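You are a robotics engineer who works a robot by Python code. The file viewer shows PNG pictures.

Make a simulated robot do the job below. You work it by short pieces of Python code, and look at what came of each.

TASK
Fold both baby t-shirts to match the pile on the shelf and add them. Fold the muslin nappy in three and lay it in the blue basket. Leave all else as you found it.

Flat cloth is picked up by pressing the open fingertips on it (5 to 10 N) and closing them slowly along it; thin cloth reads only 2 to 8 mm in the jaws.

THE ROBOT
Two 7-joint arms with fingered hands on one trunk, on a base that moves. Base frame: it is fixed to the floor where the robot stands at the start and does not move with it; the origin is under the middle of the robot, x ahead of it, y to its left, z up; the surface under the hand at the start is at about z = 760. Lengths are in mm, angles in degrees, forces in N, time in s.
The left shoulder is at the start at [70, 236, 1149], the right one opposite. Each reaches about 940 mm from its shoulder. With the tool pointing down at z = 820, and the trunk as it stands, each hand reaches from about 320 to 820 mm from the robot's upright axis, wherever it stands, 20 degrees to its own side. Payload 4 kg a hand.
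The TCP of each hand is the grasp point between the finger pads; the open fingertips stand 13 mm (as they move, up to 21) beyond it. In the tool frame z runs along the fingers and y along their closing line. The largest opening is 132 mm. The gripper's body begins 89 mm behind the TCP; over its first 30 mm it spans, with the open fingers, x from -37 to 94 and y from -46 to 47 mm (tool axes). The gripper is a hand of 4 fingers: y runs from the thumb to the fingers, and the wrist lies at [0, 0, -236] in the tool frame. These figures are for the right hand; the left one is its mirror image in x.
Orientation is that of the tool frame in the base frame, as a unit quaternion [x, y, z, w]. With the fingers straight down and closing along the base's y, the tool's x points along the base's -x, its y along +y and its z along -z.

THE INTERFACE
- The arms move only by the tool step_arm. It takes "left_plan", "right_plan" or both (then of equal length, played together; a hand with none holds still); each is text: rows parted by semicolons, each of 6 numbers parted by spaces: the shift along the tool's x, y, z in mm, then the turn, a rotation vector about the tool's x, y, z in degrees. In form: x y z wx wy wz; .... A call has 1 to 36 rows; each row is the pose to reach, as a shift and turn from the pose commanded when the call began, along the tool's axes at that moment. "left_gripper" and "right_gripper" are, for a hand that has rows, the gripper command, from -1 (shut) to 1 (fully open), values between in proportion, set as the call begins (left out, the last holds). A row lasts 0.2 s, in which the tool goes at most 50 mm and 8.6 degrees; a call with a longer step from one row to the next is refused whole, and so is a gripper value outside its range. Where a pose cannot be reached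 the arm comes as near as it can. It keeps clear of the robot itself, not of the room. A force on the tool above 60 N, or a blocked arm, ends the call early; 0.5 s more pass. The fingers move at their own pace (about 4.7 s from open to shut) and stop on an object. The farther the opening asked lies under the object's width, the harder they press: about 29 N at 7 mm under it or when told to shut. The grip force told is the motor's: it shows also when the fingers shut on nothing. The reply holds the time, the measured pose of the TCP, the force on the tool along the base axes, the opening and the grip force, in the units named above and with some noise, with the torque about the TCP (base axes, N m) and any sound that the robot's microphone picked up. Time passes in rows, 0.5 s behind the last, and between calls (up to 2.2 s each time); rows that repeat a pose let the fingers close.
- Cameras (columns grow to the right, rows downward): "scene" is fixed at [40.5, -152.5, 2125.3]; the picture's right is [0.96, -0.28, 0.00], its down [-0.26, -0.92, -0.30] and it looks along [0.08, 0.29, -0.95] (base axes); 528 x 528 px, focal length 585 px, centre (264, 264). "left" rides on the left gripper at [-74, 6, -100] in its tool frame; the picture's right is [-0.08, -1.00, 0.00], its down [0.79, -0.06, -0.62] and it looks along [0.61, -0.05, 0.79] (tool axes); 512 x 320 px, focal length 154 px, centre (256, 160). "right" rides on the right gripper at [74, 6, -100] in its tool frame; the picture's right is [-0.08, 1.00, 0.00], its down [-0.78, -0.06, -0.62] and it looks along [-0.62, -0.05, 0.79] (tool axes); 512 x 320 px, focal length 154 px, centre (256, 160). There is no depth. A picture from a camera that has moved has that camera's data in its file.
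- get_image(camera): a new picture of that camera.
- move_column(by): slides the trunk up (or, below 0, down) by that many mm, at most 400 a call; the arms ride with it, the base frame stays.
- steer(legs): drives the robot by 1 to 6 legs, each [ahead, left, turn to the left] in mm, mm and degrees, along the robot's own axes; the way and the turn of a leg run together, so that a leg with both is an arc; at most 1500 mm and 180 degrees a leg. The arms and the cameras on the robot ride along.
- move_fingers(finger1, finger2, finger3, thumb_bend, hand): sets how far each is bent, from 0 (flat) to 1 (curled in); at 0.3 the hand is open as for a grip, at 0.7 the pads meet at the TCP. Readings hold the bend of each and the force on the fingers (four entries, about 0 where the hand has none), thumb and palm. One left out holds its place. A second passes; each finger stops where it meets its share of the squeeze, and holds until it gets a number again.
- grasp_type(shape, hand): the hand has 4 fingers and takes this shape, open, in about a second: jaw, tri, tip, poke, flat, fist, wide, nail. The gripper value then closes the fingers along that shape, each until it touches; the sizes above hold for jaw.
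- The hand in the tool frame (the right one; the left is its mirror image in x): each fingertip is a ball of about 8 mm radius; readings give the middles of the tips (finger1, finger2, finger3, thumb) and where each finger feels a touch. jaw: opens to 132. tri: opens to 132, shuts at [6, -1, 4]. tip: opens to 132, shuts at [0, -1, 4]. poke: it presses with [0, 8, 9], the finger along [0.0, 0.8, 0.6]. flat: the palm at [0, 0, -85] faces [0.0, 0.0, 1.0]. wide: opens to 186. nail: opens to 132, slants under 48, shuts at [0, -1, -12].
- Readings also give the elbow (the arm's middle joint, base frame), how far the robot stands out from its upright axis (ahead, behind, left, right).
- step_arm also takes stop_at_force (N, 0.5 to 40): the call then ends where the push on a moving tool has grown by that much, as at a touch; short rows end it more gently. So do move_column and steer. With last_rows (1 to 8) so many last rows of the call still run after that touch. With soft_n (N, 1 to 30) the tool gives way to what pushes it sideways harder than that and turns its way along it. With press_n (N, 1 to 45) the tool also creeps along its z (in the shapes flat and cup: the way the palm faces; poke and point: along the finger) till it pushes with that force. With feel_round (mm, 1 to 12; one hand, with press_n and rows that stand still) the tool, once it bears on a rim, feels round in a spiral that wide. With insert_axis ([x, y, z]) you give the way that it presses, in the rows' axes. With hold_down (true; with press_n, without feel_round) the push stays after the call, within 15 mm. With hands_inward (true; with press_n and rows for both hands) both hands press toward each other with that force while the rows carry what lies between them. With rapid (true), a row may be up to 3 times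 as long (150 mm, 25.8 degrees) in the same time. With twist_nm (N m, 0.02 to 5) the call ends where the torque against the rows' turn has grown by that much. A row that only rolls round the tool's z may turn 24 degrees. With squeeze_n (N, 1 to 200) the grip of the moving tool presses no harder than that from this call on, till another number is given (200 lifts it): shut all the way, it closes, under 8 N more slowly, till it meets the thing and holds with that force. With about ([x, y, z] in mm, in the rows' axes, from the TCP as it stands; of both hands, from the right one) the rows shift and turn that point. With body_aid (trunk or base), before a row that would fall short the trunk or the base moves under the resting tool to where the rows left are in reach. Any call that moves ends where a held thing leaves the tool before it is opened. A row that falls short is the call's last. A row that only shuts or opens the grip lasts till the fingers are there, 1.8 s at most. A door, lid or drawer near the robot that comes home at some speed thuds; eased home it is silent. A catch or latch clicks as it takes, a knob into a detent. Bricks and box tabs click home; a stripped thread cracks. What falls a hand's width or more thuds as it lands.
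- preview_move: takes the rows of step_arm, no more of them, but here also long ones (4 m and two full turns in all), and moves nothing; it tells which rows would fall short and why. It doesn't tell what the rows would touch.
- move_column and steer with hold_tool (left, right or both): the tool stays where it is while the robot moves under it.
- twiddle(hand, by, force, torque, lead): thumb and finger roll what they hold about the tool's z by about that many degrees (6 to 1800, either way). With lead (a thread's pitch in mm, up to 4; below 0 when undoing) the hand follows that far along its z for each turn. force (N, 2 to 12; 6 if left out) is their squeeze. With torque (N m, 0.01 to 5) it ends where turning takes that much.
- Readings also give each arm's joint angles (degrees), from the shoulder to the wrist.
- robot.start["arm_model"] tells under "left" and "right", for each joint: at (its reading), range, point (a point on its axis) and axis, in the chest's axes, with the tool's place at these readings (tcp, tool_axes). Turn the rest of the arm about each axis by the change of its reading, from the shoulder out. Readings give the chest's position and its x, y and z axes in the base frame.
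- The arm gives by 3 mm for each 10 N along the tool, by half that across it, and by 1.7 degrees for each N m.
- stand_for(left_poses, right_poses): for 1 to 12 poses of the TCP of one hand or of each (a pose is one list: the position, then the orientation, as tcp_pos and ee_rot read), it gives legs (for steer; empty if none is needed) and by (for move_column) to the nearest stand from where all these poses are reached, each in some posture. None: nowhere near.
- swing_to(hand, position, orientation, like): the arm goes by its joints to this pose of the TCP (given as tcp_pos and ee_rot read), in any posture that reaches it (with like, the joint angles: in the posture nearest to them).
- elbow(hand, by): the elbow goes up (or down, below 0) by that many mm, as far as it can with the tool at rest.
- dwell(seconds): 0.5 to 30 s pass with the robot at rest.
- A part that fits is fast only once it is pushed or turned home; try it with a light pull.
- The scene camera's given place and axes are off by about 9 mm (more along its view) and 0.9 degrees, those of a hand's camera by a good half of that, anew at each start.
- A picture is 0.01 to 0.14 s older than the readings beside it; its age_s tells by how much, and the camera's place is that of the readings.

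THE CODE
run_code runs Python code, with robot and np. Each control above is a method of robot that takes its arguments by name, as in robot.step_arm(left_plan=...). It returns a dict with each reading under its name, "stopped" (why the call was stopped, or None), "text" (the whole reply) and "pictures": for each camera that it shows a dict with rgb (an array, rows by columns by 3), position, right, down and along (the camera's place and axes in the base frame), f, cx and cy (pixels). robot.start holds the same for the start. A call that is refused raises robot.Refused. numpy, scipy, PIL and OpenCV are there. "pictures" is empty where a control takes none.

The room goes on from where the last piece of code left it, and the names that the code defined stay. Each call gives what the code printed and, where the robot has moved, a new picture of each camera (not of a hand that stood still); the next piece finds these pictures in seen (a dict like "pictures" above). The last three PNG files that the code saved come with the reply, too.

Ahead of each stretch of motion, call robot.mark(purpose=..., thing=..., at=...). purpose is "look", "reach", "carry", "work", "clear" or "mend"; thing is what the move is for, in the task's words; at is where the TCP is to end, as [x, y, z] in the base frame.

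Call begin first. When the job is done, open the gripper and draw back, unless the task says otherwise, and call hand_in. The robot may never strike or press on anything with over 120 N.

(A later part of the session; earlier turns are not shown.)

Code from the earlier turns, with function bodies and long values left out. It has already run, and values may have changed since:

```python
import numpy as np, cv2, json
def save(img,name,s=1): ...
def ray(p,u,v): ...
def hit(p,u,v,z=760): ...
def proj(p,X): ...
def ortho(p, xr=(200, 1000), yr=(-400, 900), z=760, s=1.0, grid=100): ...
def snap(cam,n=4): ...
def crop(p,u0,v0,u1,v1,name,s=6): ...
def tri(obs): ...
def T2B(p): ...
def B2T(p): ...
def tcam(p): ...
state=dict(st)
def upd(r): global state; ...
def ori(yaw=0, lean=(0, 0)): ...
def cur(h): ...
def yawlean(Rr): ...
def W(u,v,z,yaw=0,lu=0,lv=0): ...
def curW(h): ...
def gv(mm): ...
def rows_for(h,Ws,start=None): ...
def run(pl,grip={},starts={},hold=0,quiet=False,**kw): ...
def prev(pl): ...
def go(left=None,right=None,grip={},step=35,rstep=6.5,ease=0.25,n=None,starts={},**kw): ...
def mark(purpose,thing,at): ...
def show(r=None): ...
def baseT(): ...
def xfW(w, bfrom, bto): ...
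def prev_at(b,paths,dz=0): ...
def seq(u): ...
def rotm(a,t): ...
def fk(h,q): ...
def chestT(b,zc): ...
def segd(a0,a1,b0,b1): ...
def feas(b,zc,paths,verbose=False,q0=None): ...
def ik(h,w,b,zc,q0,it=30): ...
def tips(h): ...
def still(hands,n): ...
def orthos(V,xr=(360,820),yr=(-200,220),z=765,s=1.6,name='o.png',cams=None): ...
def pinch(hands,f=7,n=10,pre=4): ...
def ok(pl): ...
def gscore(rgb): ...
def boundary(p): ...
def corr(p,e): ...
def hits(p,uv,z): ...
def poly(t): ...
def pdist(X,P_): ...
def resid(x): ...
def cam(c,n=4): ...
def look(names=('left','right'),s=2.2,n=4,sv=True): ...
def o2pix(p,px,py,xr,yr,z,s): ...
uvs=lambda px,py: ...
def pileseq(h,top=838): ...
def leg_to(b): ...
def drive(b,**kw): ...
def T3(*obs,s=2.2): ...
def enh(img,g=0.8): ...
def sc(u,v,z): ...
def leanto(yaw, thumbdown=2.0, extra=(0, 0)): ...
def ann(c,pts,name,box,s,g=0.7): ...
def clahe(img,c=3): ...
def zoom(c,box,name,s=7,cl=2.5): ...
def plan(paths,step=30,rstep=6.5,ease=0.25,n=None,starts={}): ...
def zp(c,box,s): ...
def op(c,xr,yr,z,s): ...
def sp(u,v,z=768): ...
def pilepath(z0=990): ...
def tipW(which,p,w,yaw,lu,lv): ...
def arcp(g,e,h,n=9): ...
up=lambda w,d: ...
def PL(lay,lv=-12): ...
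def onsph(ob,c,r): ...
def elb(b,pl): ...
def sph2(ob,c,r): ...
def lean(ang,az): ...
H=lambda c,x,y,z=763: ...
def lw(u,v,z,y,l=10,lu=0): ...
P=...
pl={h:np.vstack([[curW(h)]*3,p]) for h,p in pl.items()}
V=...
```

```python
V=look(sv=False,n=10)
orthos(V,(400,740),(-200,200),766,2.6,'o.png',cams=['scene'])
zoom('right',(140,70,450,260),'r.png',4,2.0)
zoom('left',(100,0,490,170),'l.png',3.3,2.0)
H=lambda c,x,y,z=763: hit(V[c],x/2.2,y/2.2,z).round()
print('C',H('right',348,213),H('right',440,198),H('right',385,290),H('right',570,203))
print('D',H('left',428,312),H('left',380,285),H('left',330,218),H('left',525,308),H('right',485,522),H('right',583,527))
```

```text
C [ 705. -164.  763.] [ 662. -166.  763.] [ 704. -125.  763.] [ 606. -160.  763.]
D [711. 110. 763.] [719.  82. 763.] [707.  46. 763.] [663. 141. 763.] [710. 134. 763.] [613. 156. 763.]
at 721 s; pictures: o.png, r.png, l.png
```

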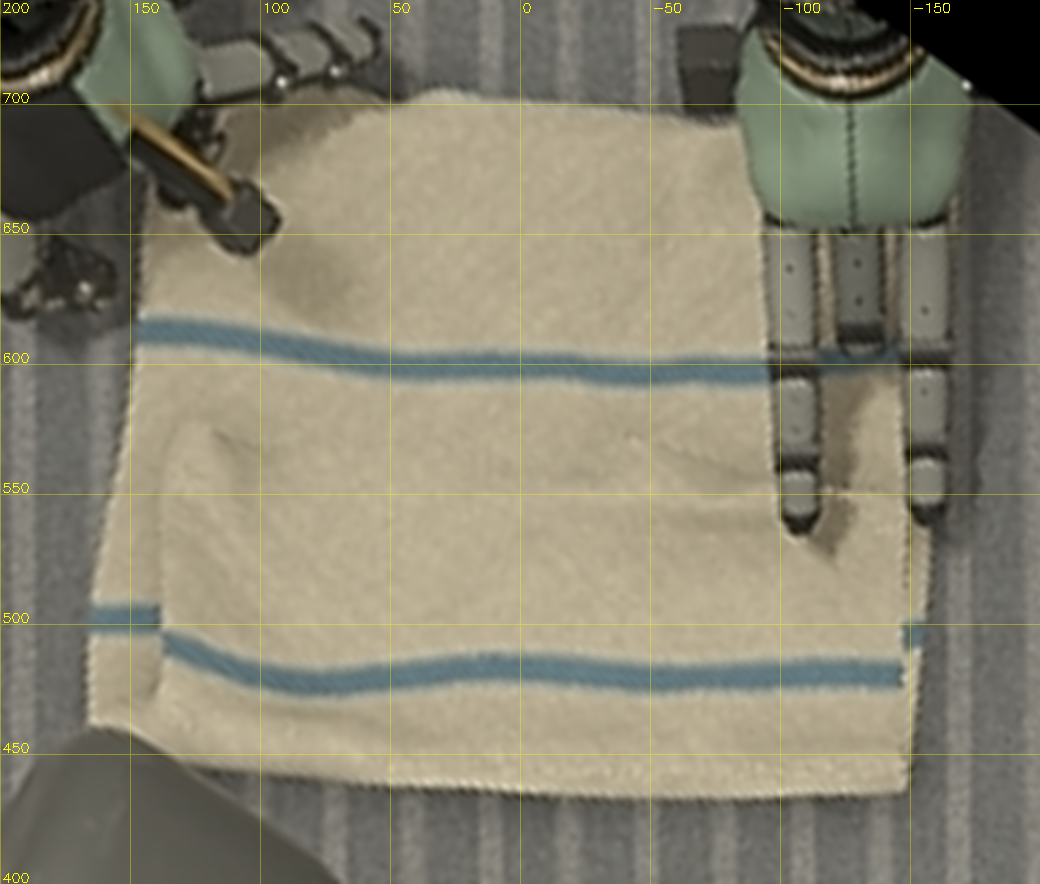

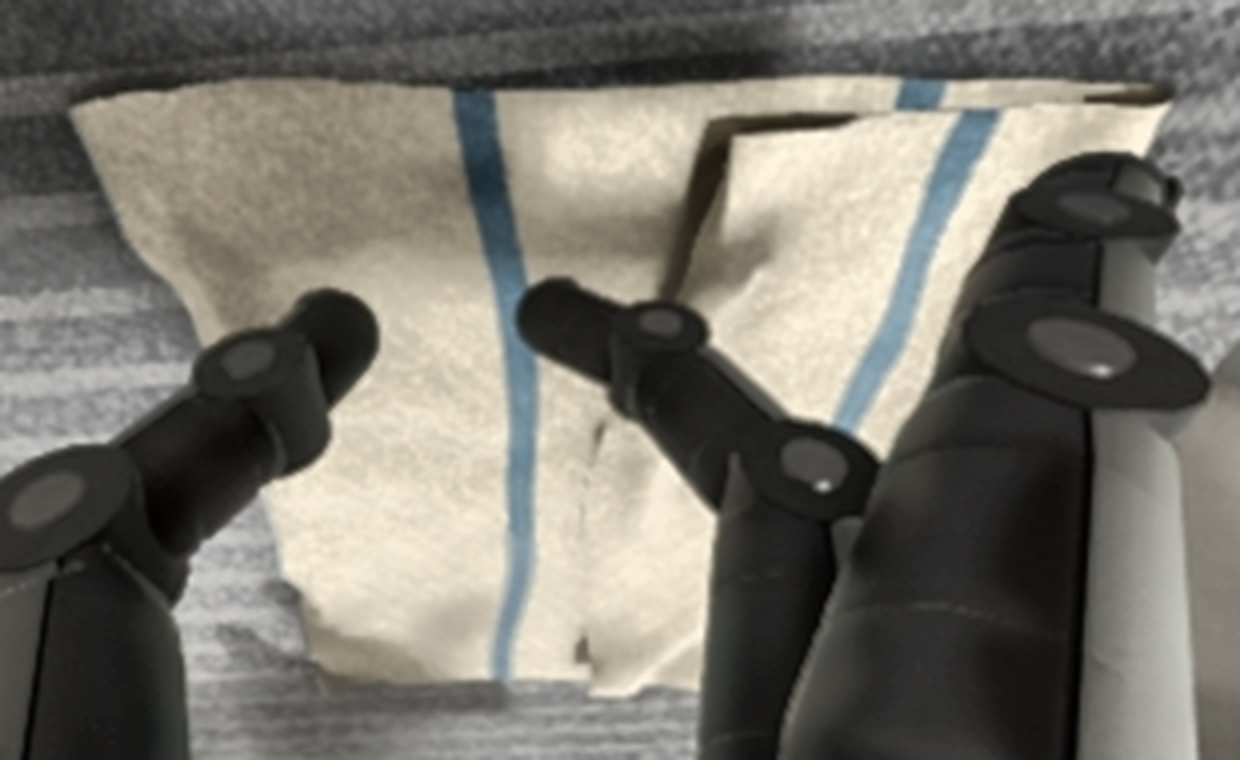

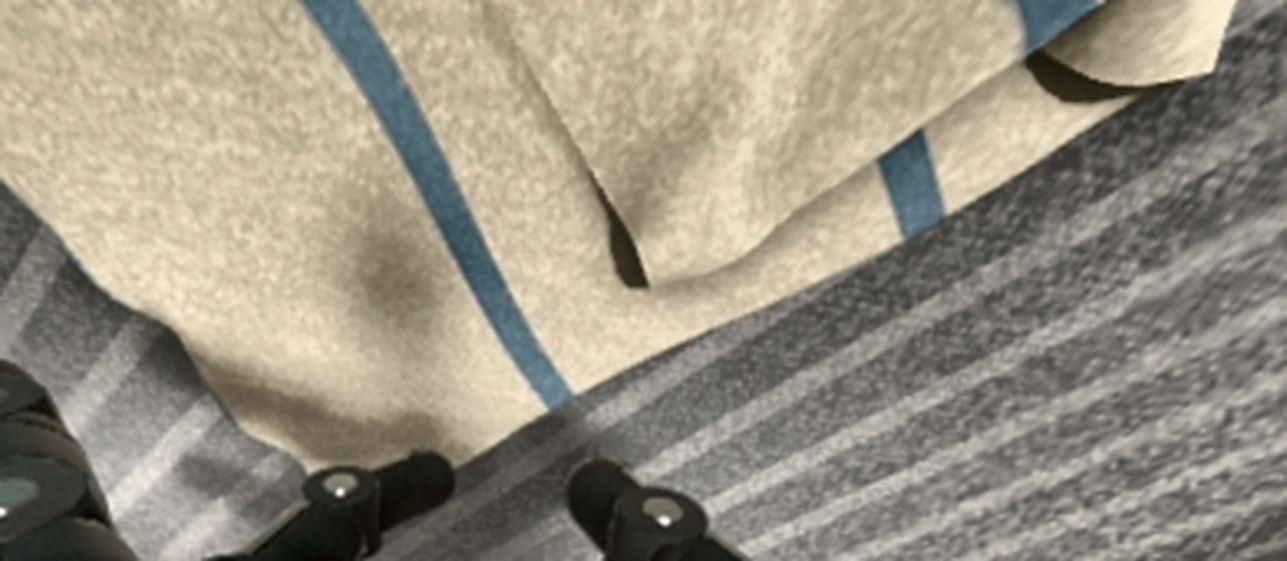

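```python
show()
V=look(sv=False,n=12)
zoom('right',(285,85,385,205),'r.png',9,2.5)
zoom('scene',(430,300,490,360),'s.png',14,3)
for z in (763,768,774,780):
    print(z,'top corner',hit(V['right'],322.5,104.5,z).round(),'shadow corner',hit(V['right'],317.5,100,z).round(),'nose',hit(V['right'],311,138,z).round(),'stripe end',hit(V['right'],385,98,z).round())
```

```text
t 720.6 stopped None base [84.6, 13.8, 12.5]
  left [625.3 132.1 829.8 228.1  -1.8   1.7] F [-0.2 -0.5 -0.3] w 26.9 gf 0.0 elb [ 465.  367. 1240.] j [ 109.   27. -118.  101.  -66.   12.  121.]
  right [ 614.9 -133.   827.9   90.     1.     0.4] F [ 0.7 -0.4 -0.1] w 25.8 gf 0.1 elb [ 468. -348. 1262.] j [ 113.   23. -125.  101.  -62.   17.  -14.]
["left joints allow a turn about the tool's z of: [300.0, -50.0]", "right joints allow a turn about the tool's z of: [190.0, -160.0]"]
763 top corner [ 541. -142.  763.] shadow corner [ 547. -147.  763.] nose [ 547. -103.  763.] stripe end [ 479. -144.  763.]
768 top corner [ 543. -144.  768.] shadow corner [ 549. -149.  768.] nose [ 549. -106.  768.] stripe end [ 483. -145.  768.]
774 top corner [ 546. -146.  774.] shadow corner [ 551. -151.  774.] nose [ 551. -110.  774.] stripe end [ 488. -148.  774.]
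780 top corner [ 548. -149.  780.] shadow corner [ 554. -153.  780.] nose [ 554. -113.  780.] stripe end [ 493. -150.  780.]
at 721 s; pictures: r.png, s.png
```

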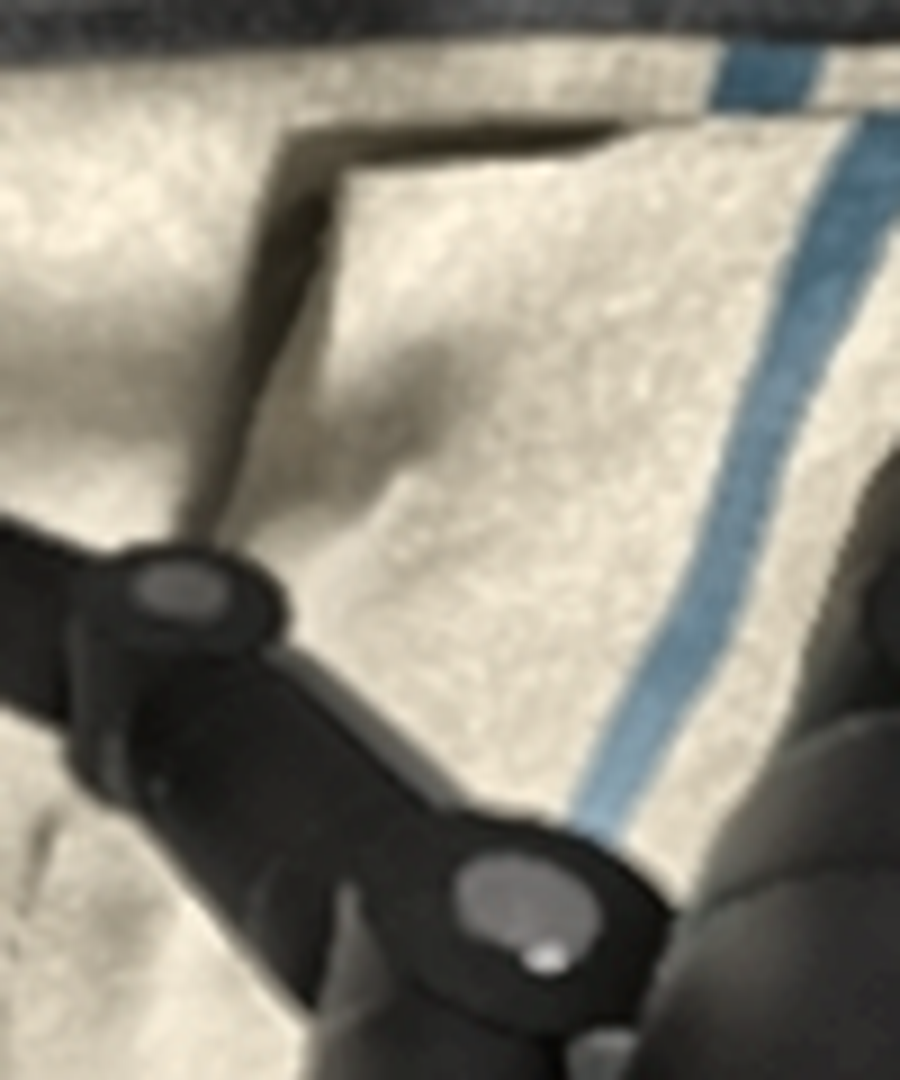

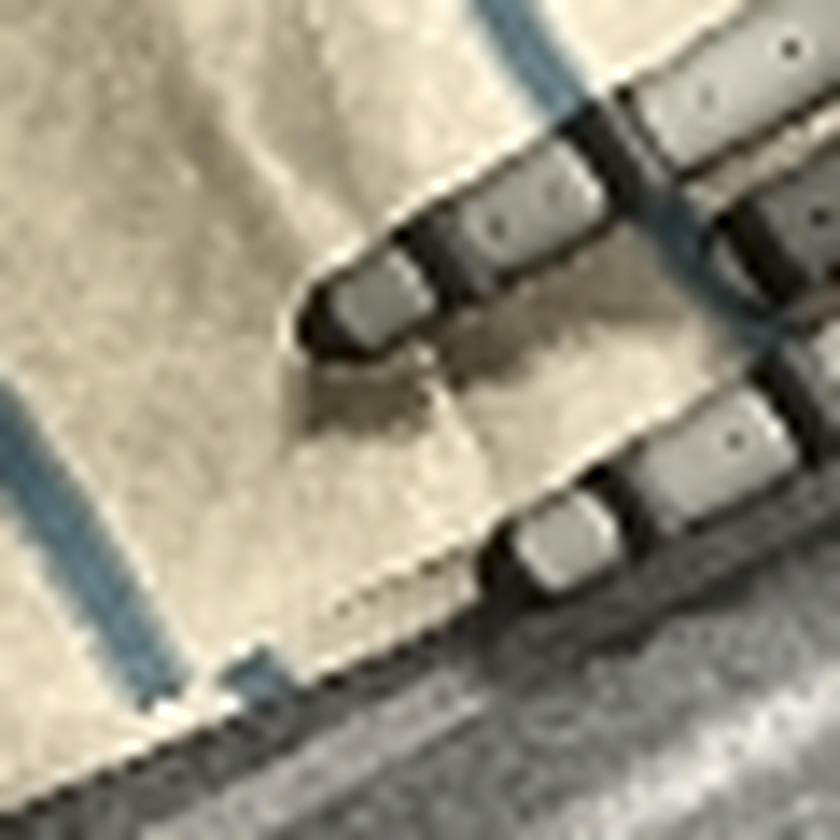

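```python
gL=W(681,121,779,90,1.3,0); gR=W(677,-146,779,90,1.3,0)
P={'left':[W(650,128,832,160,0,1),W(676,122,812,98,1,0),gL],'right':[W(645,-139,828,90,1,0),W(672,-145,812,90,1.2,0),gR]}
pl=plan(P,step=22,rstep=7.8,ease=0.15)
print(len(pl['left']))
if ok(pl):
    mark('reach','muslin nappy',gR)
    run(pl,grip={'left':23,'right':23})
    V=look(['left','right']); print(tips('left'),tips('right'))
```

```text
22
t 725.6 stopped None base [84.6, 13.8, 12.5]
  left [681.7 121.  778.9  90.1   1.    0.5] F [-0.4 -0.2  0.2] w 22.4 gf 0.0 elb [ 491.  302. 1218.] j [ 105.   15. -127.   81.  -59.   20.  -23.]
  right [ 677.3 -147.2  778.9   90.     1.     0.1] F [ 0.8 -0.3  0.2] w 22.9 gf 0.0 elb [ 487. -327. 1215.] j [ 105.   19. -126.   84.  -61.   18.  -26.]
["left joints allow a turn about the tool's z of: [160.0, -210.0]", "right joints allow a turn about the tool's z of: [210.0, -150.0]"]
[[585.  143.  787.6]
 [662.9 120.8 774. ]
 [582.1  97.6 791.6]
 [702.4 120.6 775.6]] [[ 574.9 -170.5  792.7]
 [ 658.  -146.2  774.1]
 [ 574.6 -124.   794.5]
 [ 698.6 -147.5  774.7]]
at 726 s; pictures: scene, right, left, left.png, right.png
```

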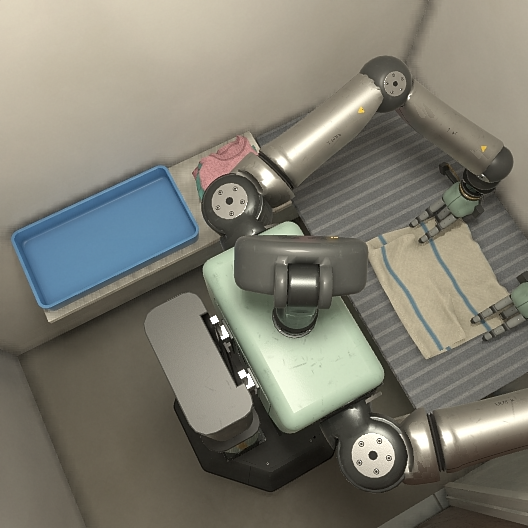

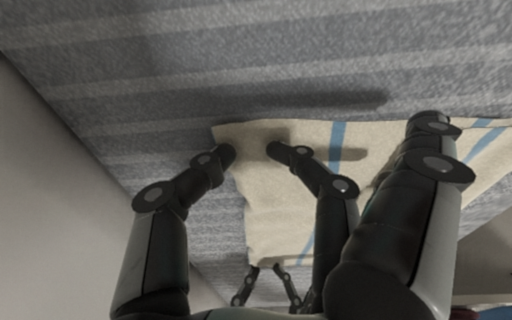

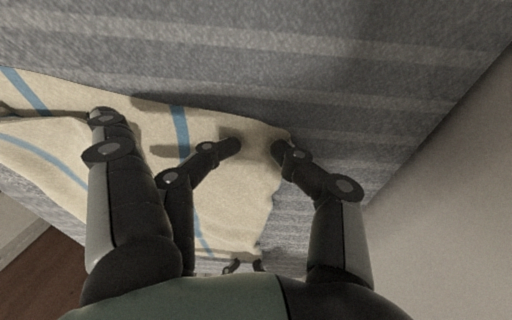

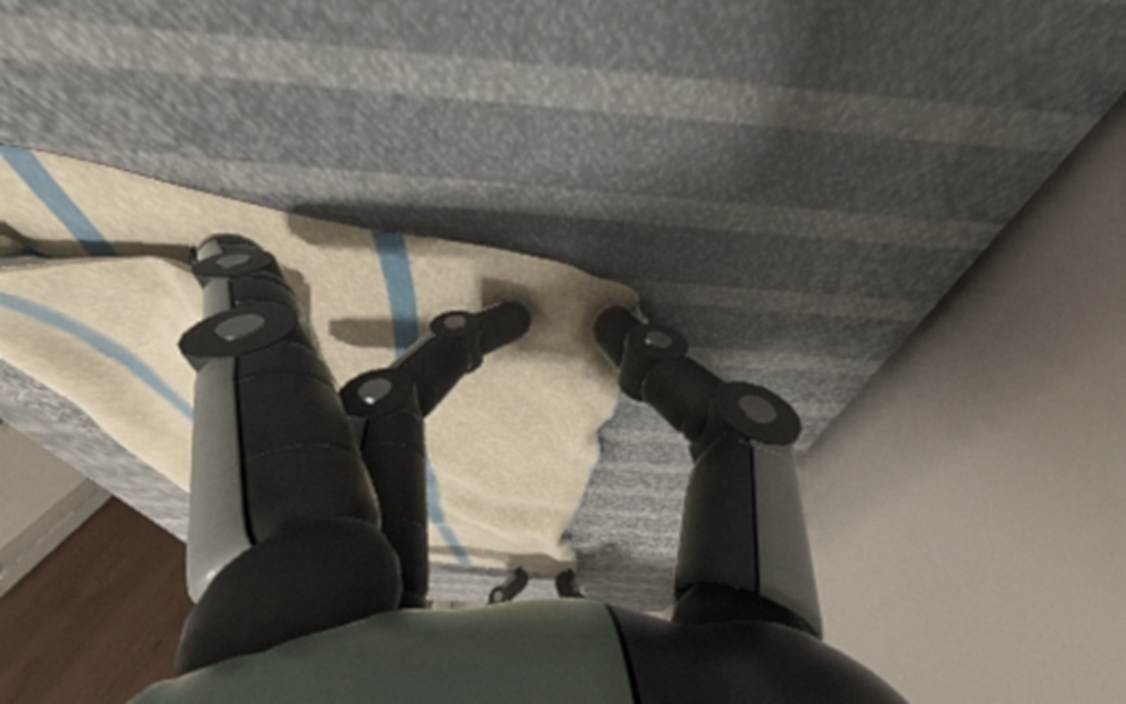

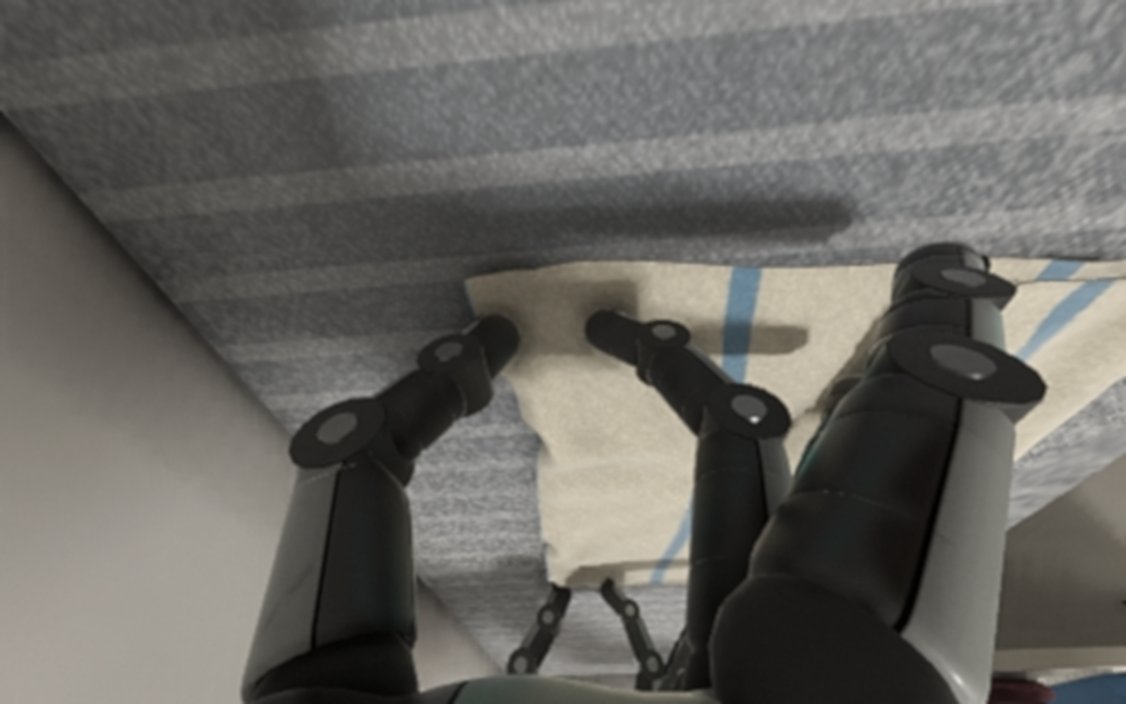

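```python
mark('work','muslin nappy',up(gR,-5))
pl=plan({'left':[W(680,120,777,90,2.0,-0.8)],'right':[W(676,-146.5,777,90,1.6,0)]},n=1)
run(pl,quiet=True)
pinch(['left','right'],f=8,n=8,pre=3)
V=look(['left','right']); print(state['left_finger forces'],state['right_finger forces'])
```

```text
touch [('left', array([680.3, 119.2, 776.3]), 7.2), ('right', array([ 676.2, -145.7,  773.8]), 9.0)]
t 729.5 stopped stopped in row 1 (right hand): the held thing left the tool; the commanded pose is now the measured one base [84.5, 13.7, 12.5]
  left [681.1 119.4 775.9  89.7   1.6  -1.1] F [-0.3 -0.3  0.5] w 3.5 gf 28.4 elb [ 494.  291. 1216.] j [ 105.   13. -128.   80.  -60.   21.  -24.]
  right [ 678.8 -144.9  774.8   89.9    1.3   -0.3] F [ 1.4 -0.2  3.7] w 0.0 gf 0.2 elb [ 488. -325. 1211.] j [ 104.   19. -126.   82.  -61.   18.  -26.]
["left joints allow a turn about the tool's z of: [160.0, -210.0]", "right joints allow a turn about the tool's z of: [210.0, -150.0]", 'stopped in row 1 (right hand): the held thing left the tool; the commanded pose is now the measured one']
[0.1, 0.1, 0.0, 0.0, 0.1, 0.1] [0.1, 0.1, 0.0, 0.0, 0.1, 0.1]
at 730 s; pictures: scene, right, left, left.png, right.png
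```

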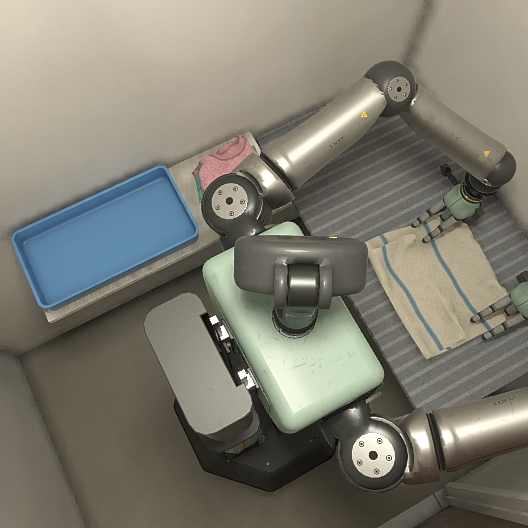

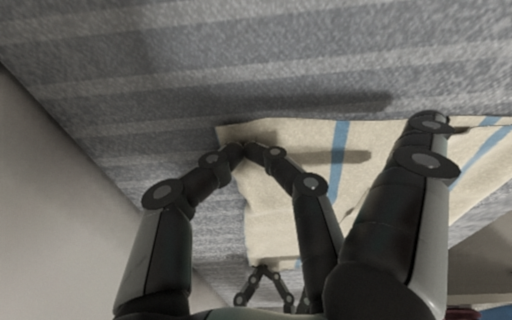

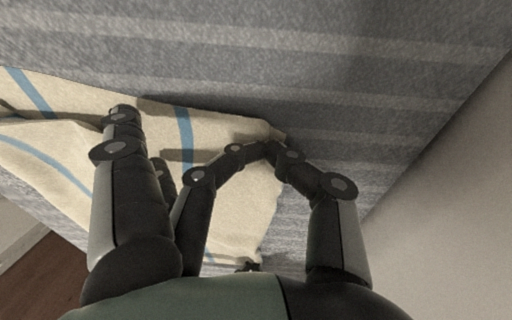

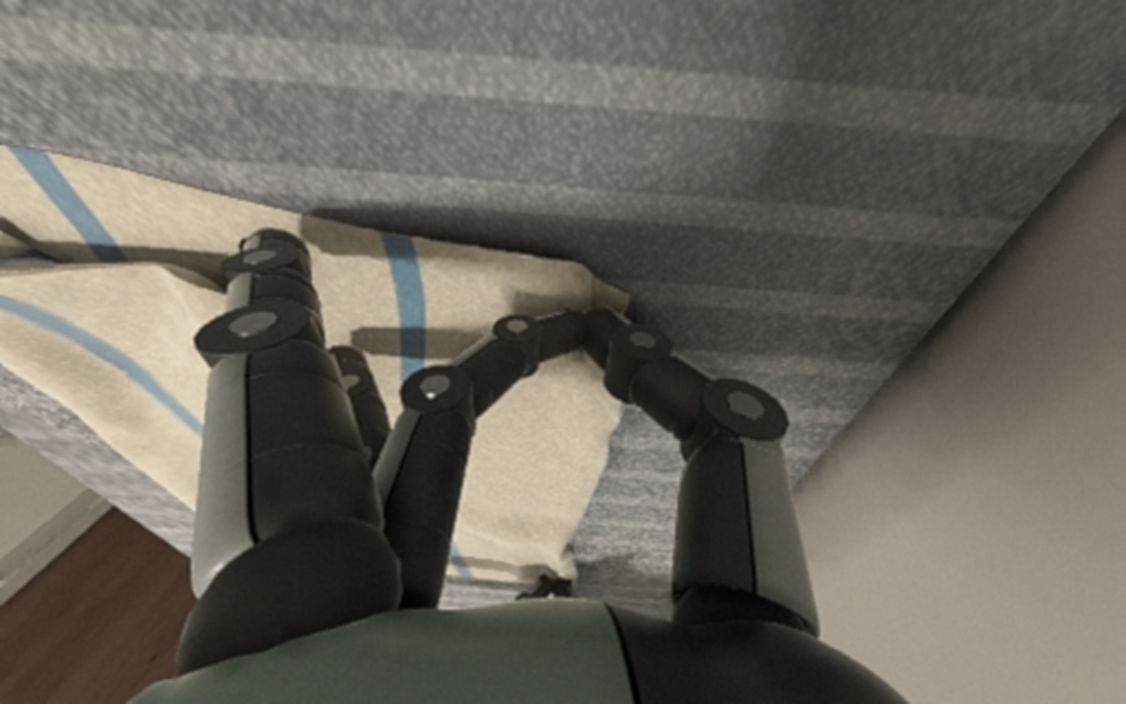

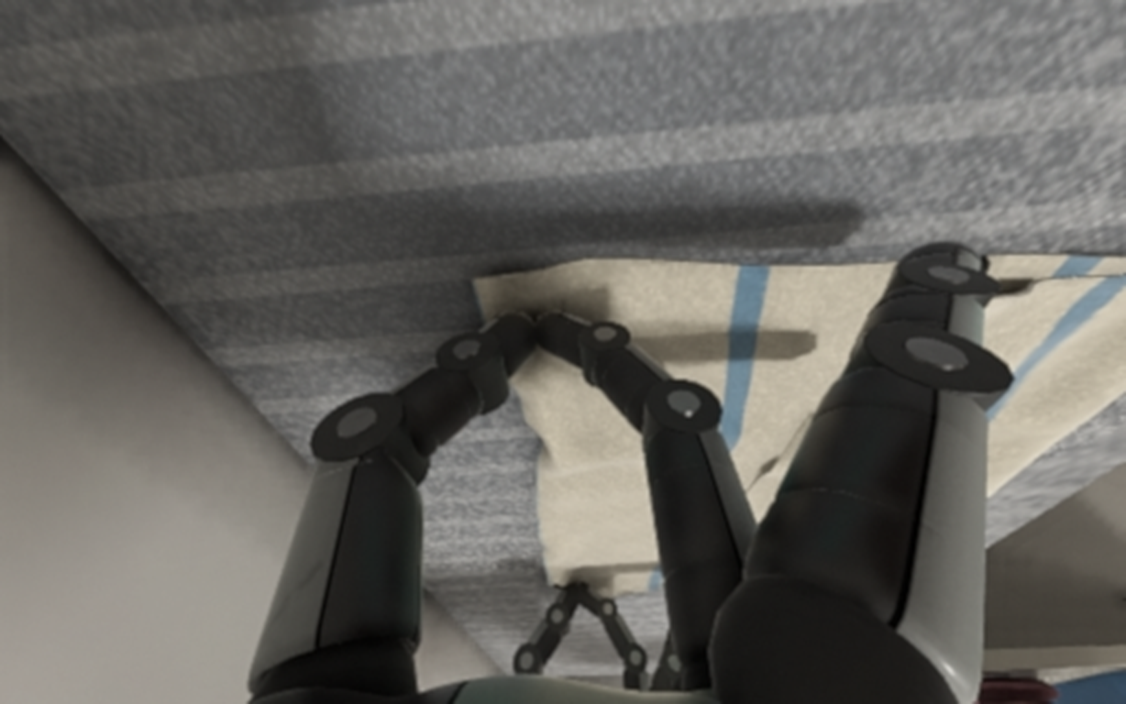

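```python
mark('mend','muslin nappy',W(671,-146,774))
run(plan({'right':[W(675,-146,784,90,0.8,0)]},n=2),quiet=True)
pl={'right':np.array([W(673,-146,784,90,0.7,0)]*2+[W(672,-146,783,90,0.7,0),W(671,-146,781,90,0.7,0),W(671,-146,778,90,0.7,0),W(671,-146,777,90,0.7,0)])}
run(pl,grip={'right':29})
V=look(['right']); print(tips('right'))
```

```text
t 732.0 stopped None base [84.6, 13.7, 12.5]
  left [681.2 119.3 775.8  89.7   1.6  -1.1] F [-0.3 -0.4  0.6] w 3.5 gf 29.0 elb [ 494.  291. 1216.] j [ 105.   13. -128.   80.  -60.   21.  -24.]
  right [ 670.8 -146.5  776.7   89.9    0.9   -0. ] F [ 0.6 -0.3  0.2] w 28.5 gf 0.2 elb [ 487. -330. 1214.] j [ 104.   20. -125.   85.  -61.   17.  -25.]
["right joints allow a turn about the tool's z of: [200.0, -160.0]"]
[[ 567.9 -169.1  790.7]
 [ 648.2 -146.7  772.1]
 [ 568.1 -123.4  789.8]
 [ 695.4 -147.   772.9]]
at 732 s; pictures: scene, right, right.png
```

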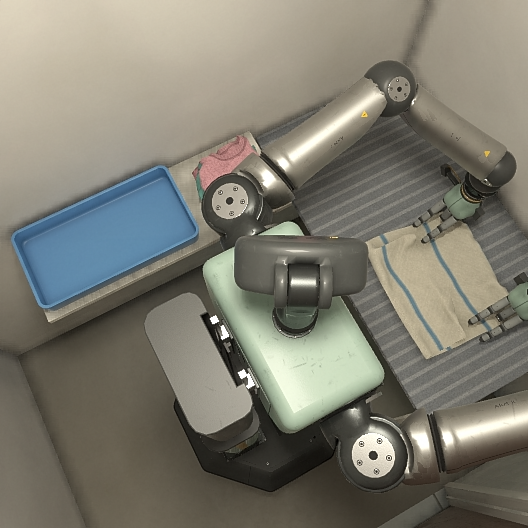

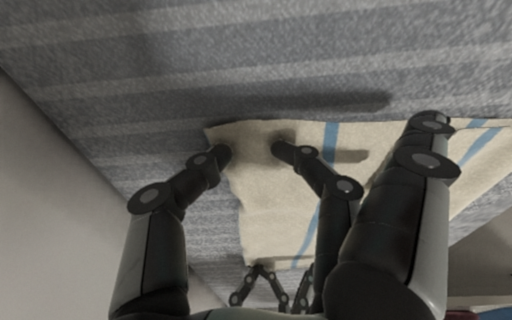

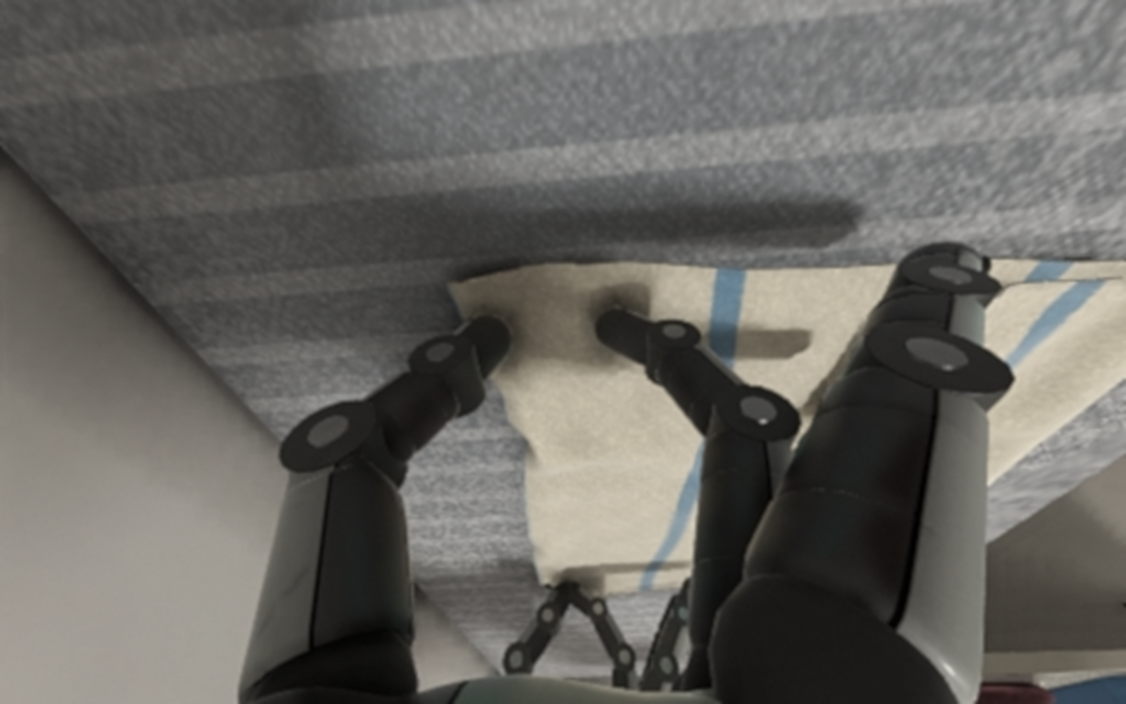

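```python
mark('mend','muslin nappy',W(671,-146,773))
pinch(['right'],f=8,n=8,pre=3)
V=look(['right'])
```

```text
touch [('right', array([ 671.2, -146.2,  773.7]), 7.2)]
t 735.9 stopped None base [84.6, 13.7, 12.5]
  left [680.9 119.5 775.9  89.7   1.6  -1.1] F [-0.2 -0.5  0.5] w 3.4 gf 28.8 elb [ 493.  290. 1216.] j [ 105.   13. -128.   80.  -60.   21.  -24.]
  right [ 671.2 -145.9  772.5   90.     0.7    0. ] F [ 0.5 -0.5  8.2] w 12.2 gf 29.5 elb [ 487. -329. 1211.] j [ 104.   20. -125.   85.  -61.   16.  -25.]
["right joints allow a turn about the tool's z of: [210.0, -160.0]"]
at 736 s; pictures: scene, right, right.png
```

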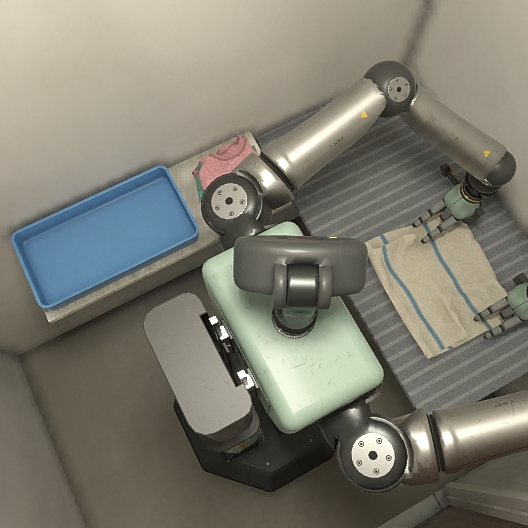

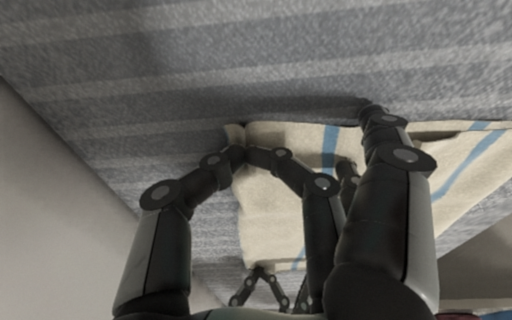

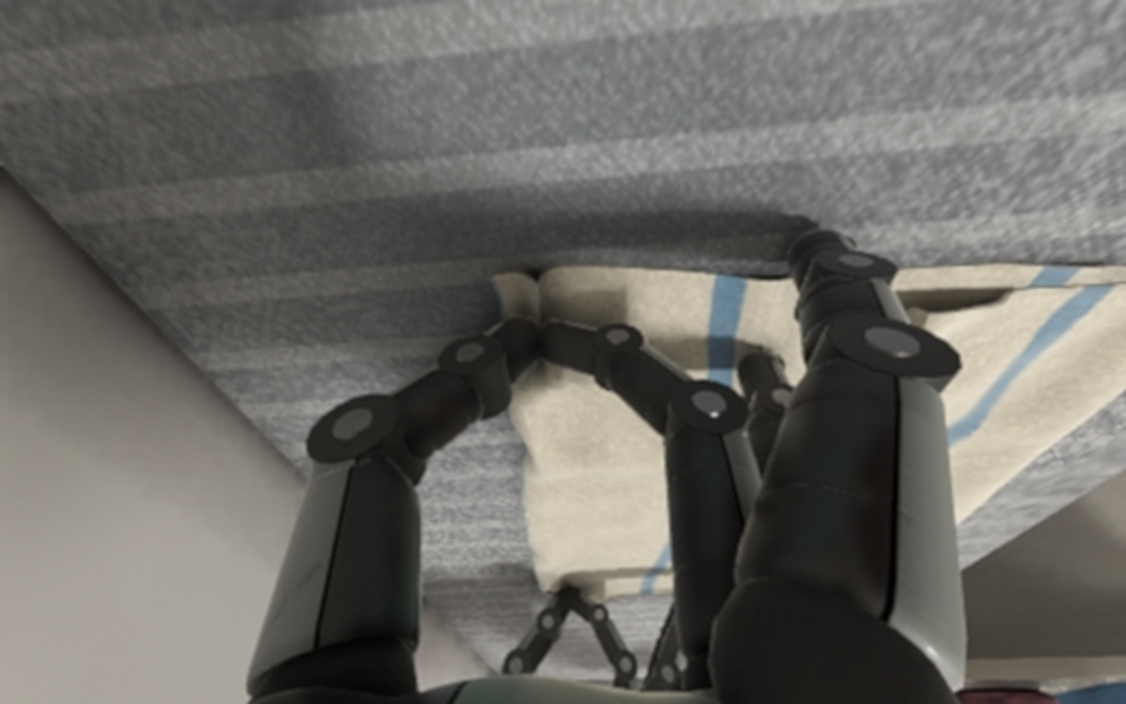

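```python
P={'left':[W(668,120,806,90,1,-1),W(628,123,843,90,0,0)],'right':[W(660,-145,803,90,1,0),W(622,-141,838,90,0,0)]}
pl=plan(P,step=18)
mark('work','muslin nappy',W(495,-135,792))
run(pl)
V=look(['left','right'])
```

```text
t 736.9 stopped stopped in row 4 (left hand): the held thing left the tool; the commanded pose is now the measured one base [84.6, 13.8, 12.5]
  left [665.9 119.8 809.   89.8   0.5  -1.1] F [-0.2 -0.1  0.2] w 0.0 gf 0.1 elb [ 484.  308. 1239.] j [ 109.   16. -126.   87.  -62.   19.  -21.]
  right [ 656.6 -145.3  803.5   89.9    0.7    0. ] F [ 0.5 -0.4  0. ] w 8.0 gf 0.1 elb [ 480. -342. 1230.] j [ 107.   22. -124.   90.  -64.   17.  -23.]
["left joints allow a turn about the tool's z of: [160.0, -200.0]", "right joints allow a turn about the tool's z of: [200.0, -160.0]", 'stopped in row 4 (left hand): the held thing left the tool; the commanded pose is now the measured one']
at 737 s; pictures: scene, right, left, left.png, right.png
```

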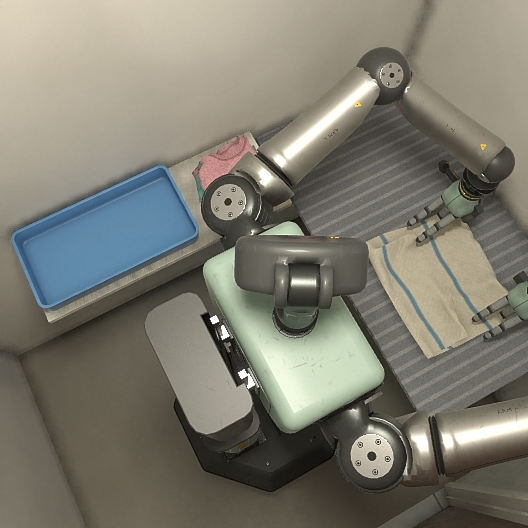

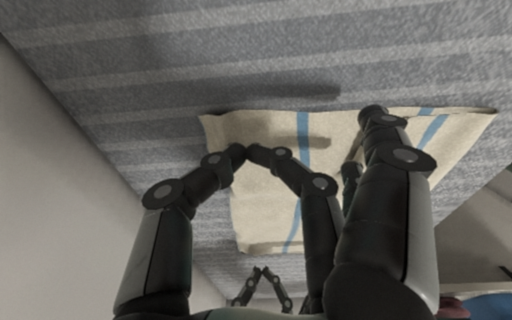

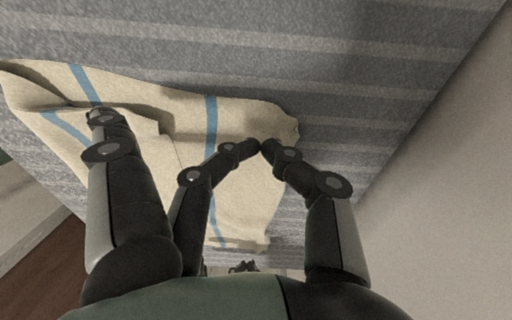

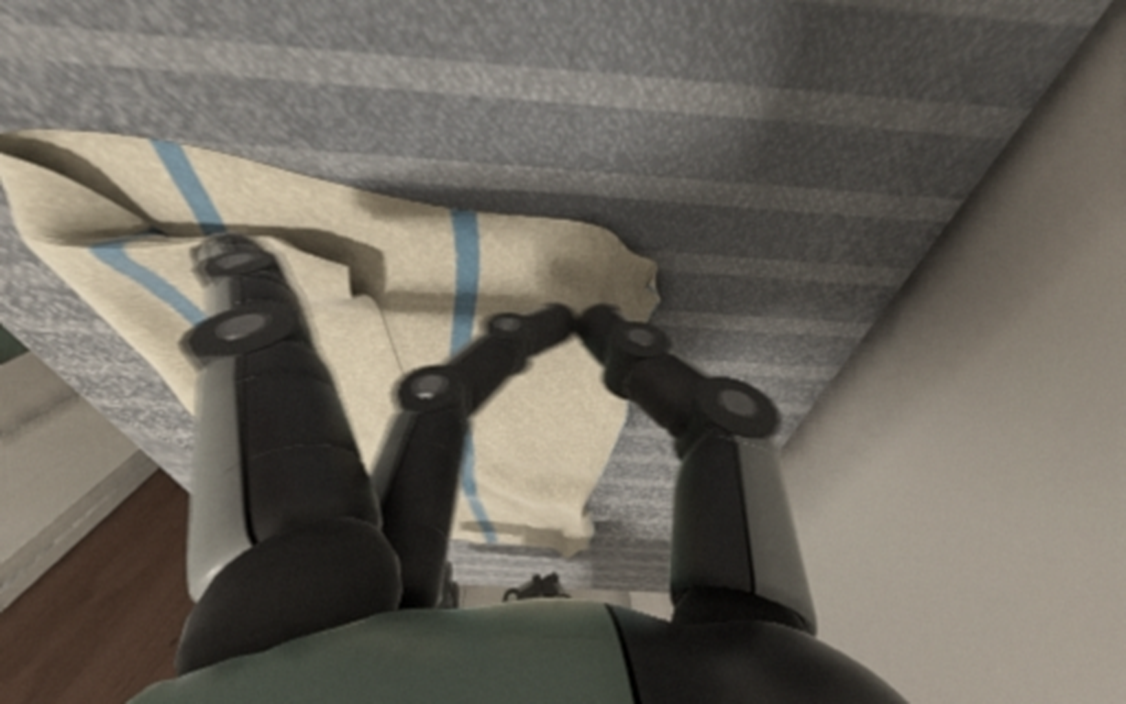

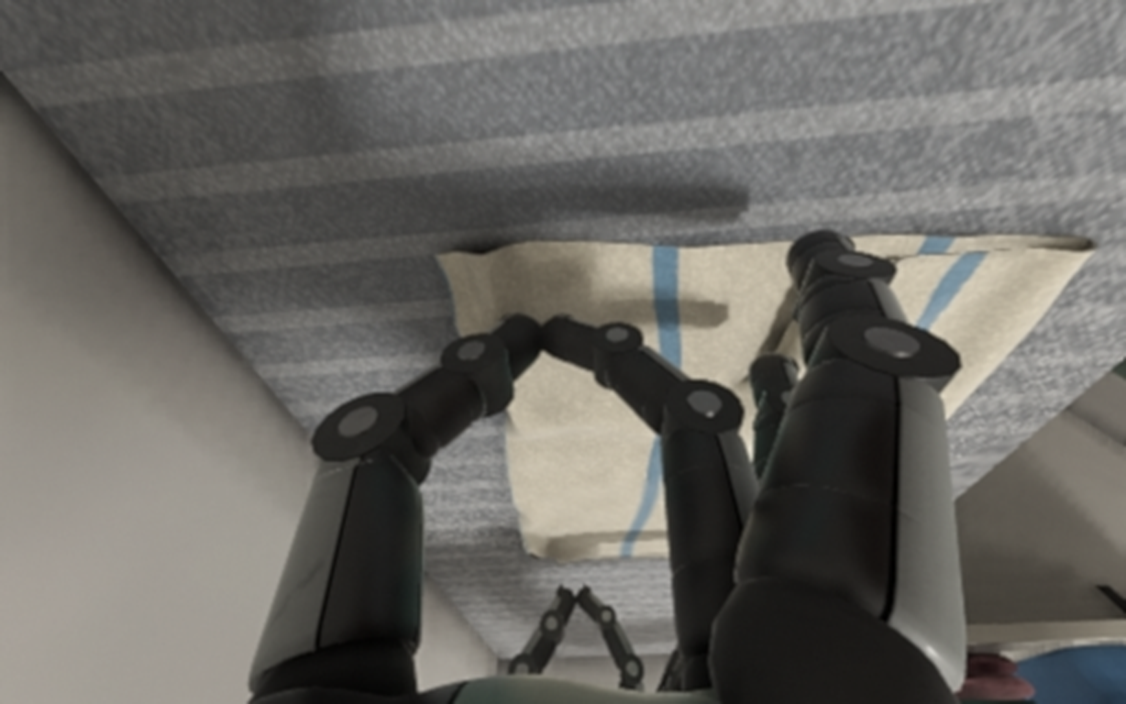

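```python
V=look(sv=False,n=8)
save(np.hstack([ortho(V['left'],(600,740),(60,180),764,5,20),ortho(V['right'],(600,740),(-190,-70),764,5,20)]),'o.png')
zoom('left',(200,80,320,200),'l.png',7,2.5)
print(tips('left'),tips('right'),state['left_bend'],state['right_bend'])
```

```text
[[571.9 143.  814.4]
 [665.7 120.2 803.9]
 [567.4  96.4 818.6]
 [681.4 120.  805.3]] [[ 579.6 -167.8  800.7]
 [ 655.4 -144.9  802.7]
 [ 579.1 -121.9  801.8]
 [ 666.7 -145.5  802. ]] [0.09, 0.73, 0.04, 0.67] [0.27, 0.74, 0.27, 0.67]
at 737 s; pictures: o.png, l.png
```

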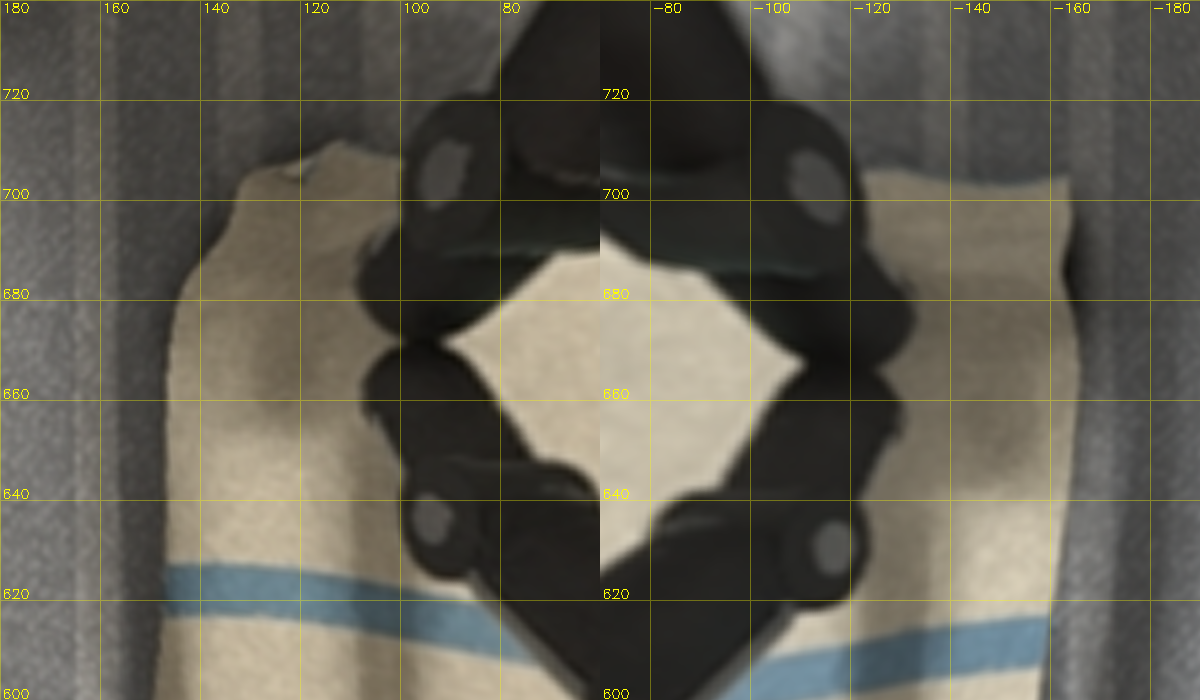

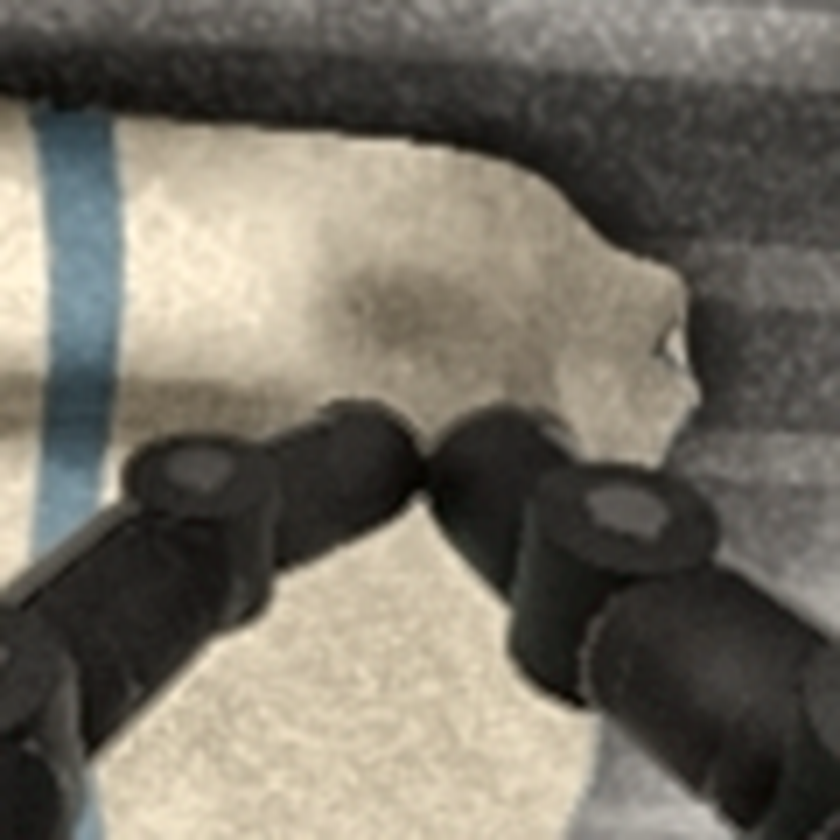

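```python
gL=W(669,119,778.5,90,1.2,-0.5); gR=W(666,-146,777,90,0.9,0)
pl=plan({'left':[W(668,119,796,90,1.2,-0.5),gL],'right':[W(664,-146,793,90,0.9,0),gR]},n=7)
mark('mend','muslin nappy',gR)
run(pl,grip={'left':38,'right':38})
V=look(['left','right']); print(tips('left'),tips('right'))
```

```text
t 739.1 stopped None base [84.6, 13.8, 12.5]
  left [669.7 118.6 778.   90.1   1.2  -0.4] F [-0.4 -0.2  0.3] w 37.3 gf 0.0 elb [ 490.  303. 1218.] j [ 105.   16. -126.   84.  -60.   18.  -22.]
  right [ 666.6 -146.3  776.    90.     1.     0.1] F [ 0.4 -0.2  0.2] w 37.1 gf 0.0 elb [ 486. -334. 1212.] j [ 104.   20. -124.   86.  -62.   16.  -24.]
["left joints allow a turn about the tool's z of: [160.0, -200.0]", "right joints allow a turn about the tool's z of: [200.0, -160.0]"]
[[566.6 141.8 792.2]
 [642.7 118.5 774.2]
 [567.6  96.  791.3]
 [698.9 119.  772.9]] [[ 564.9 -169.   790.1]
 [ 639.4 -146.5  771. ]
 [ 563.5 -123.6  789.9]
 [ 694.6 -146.7  770.7]]
at 739 s; pictures: scene, right, left, left.png, right.png
```

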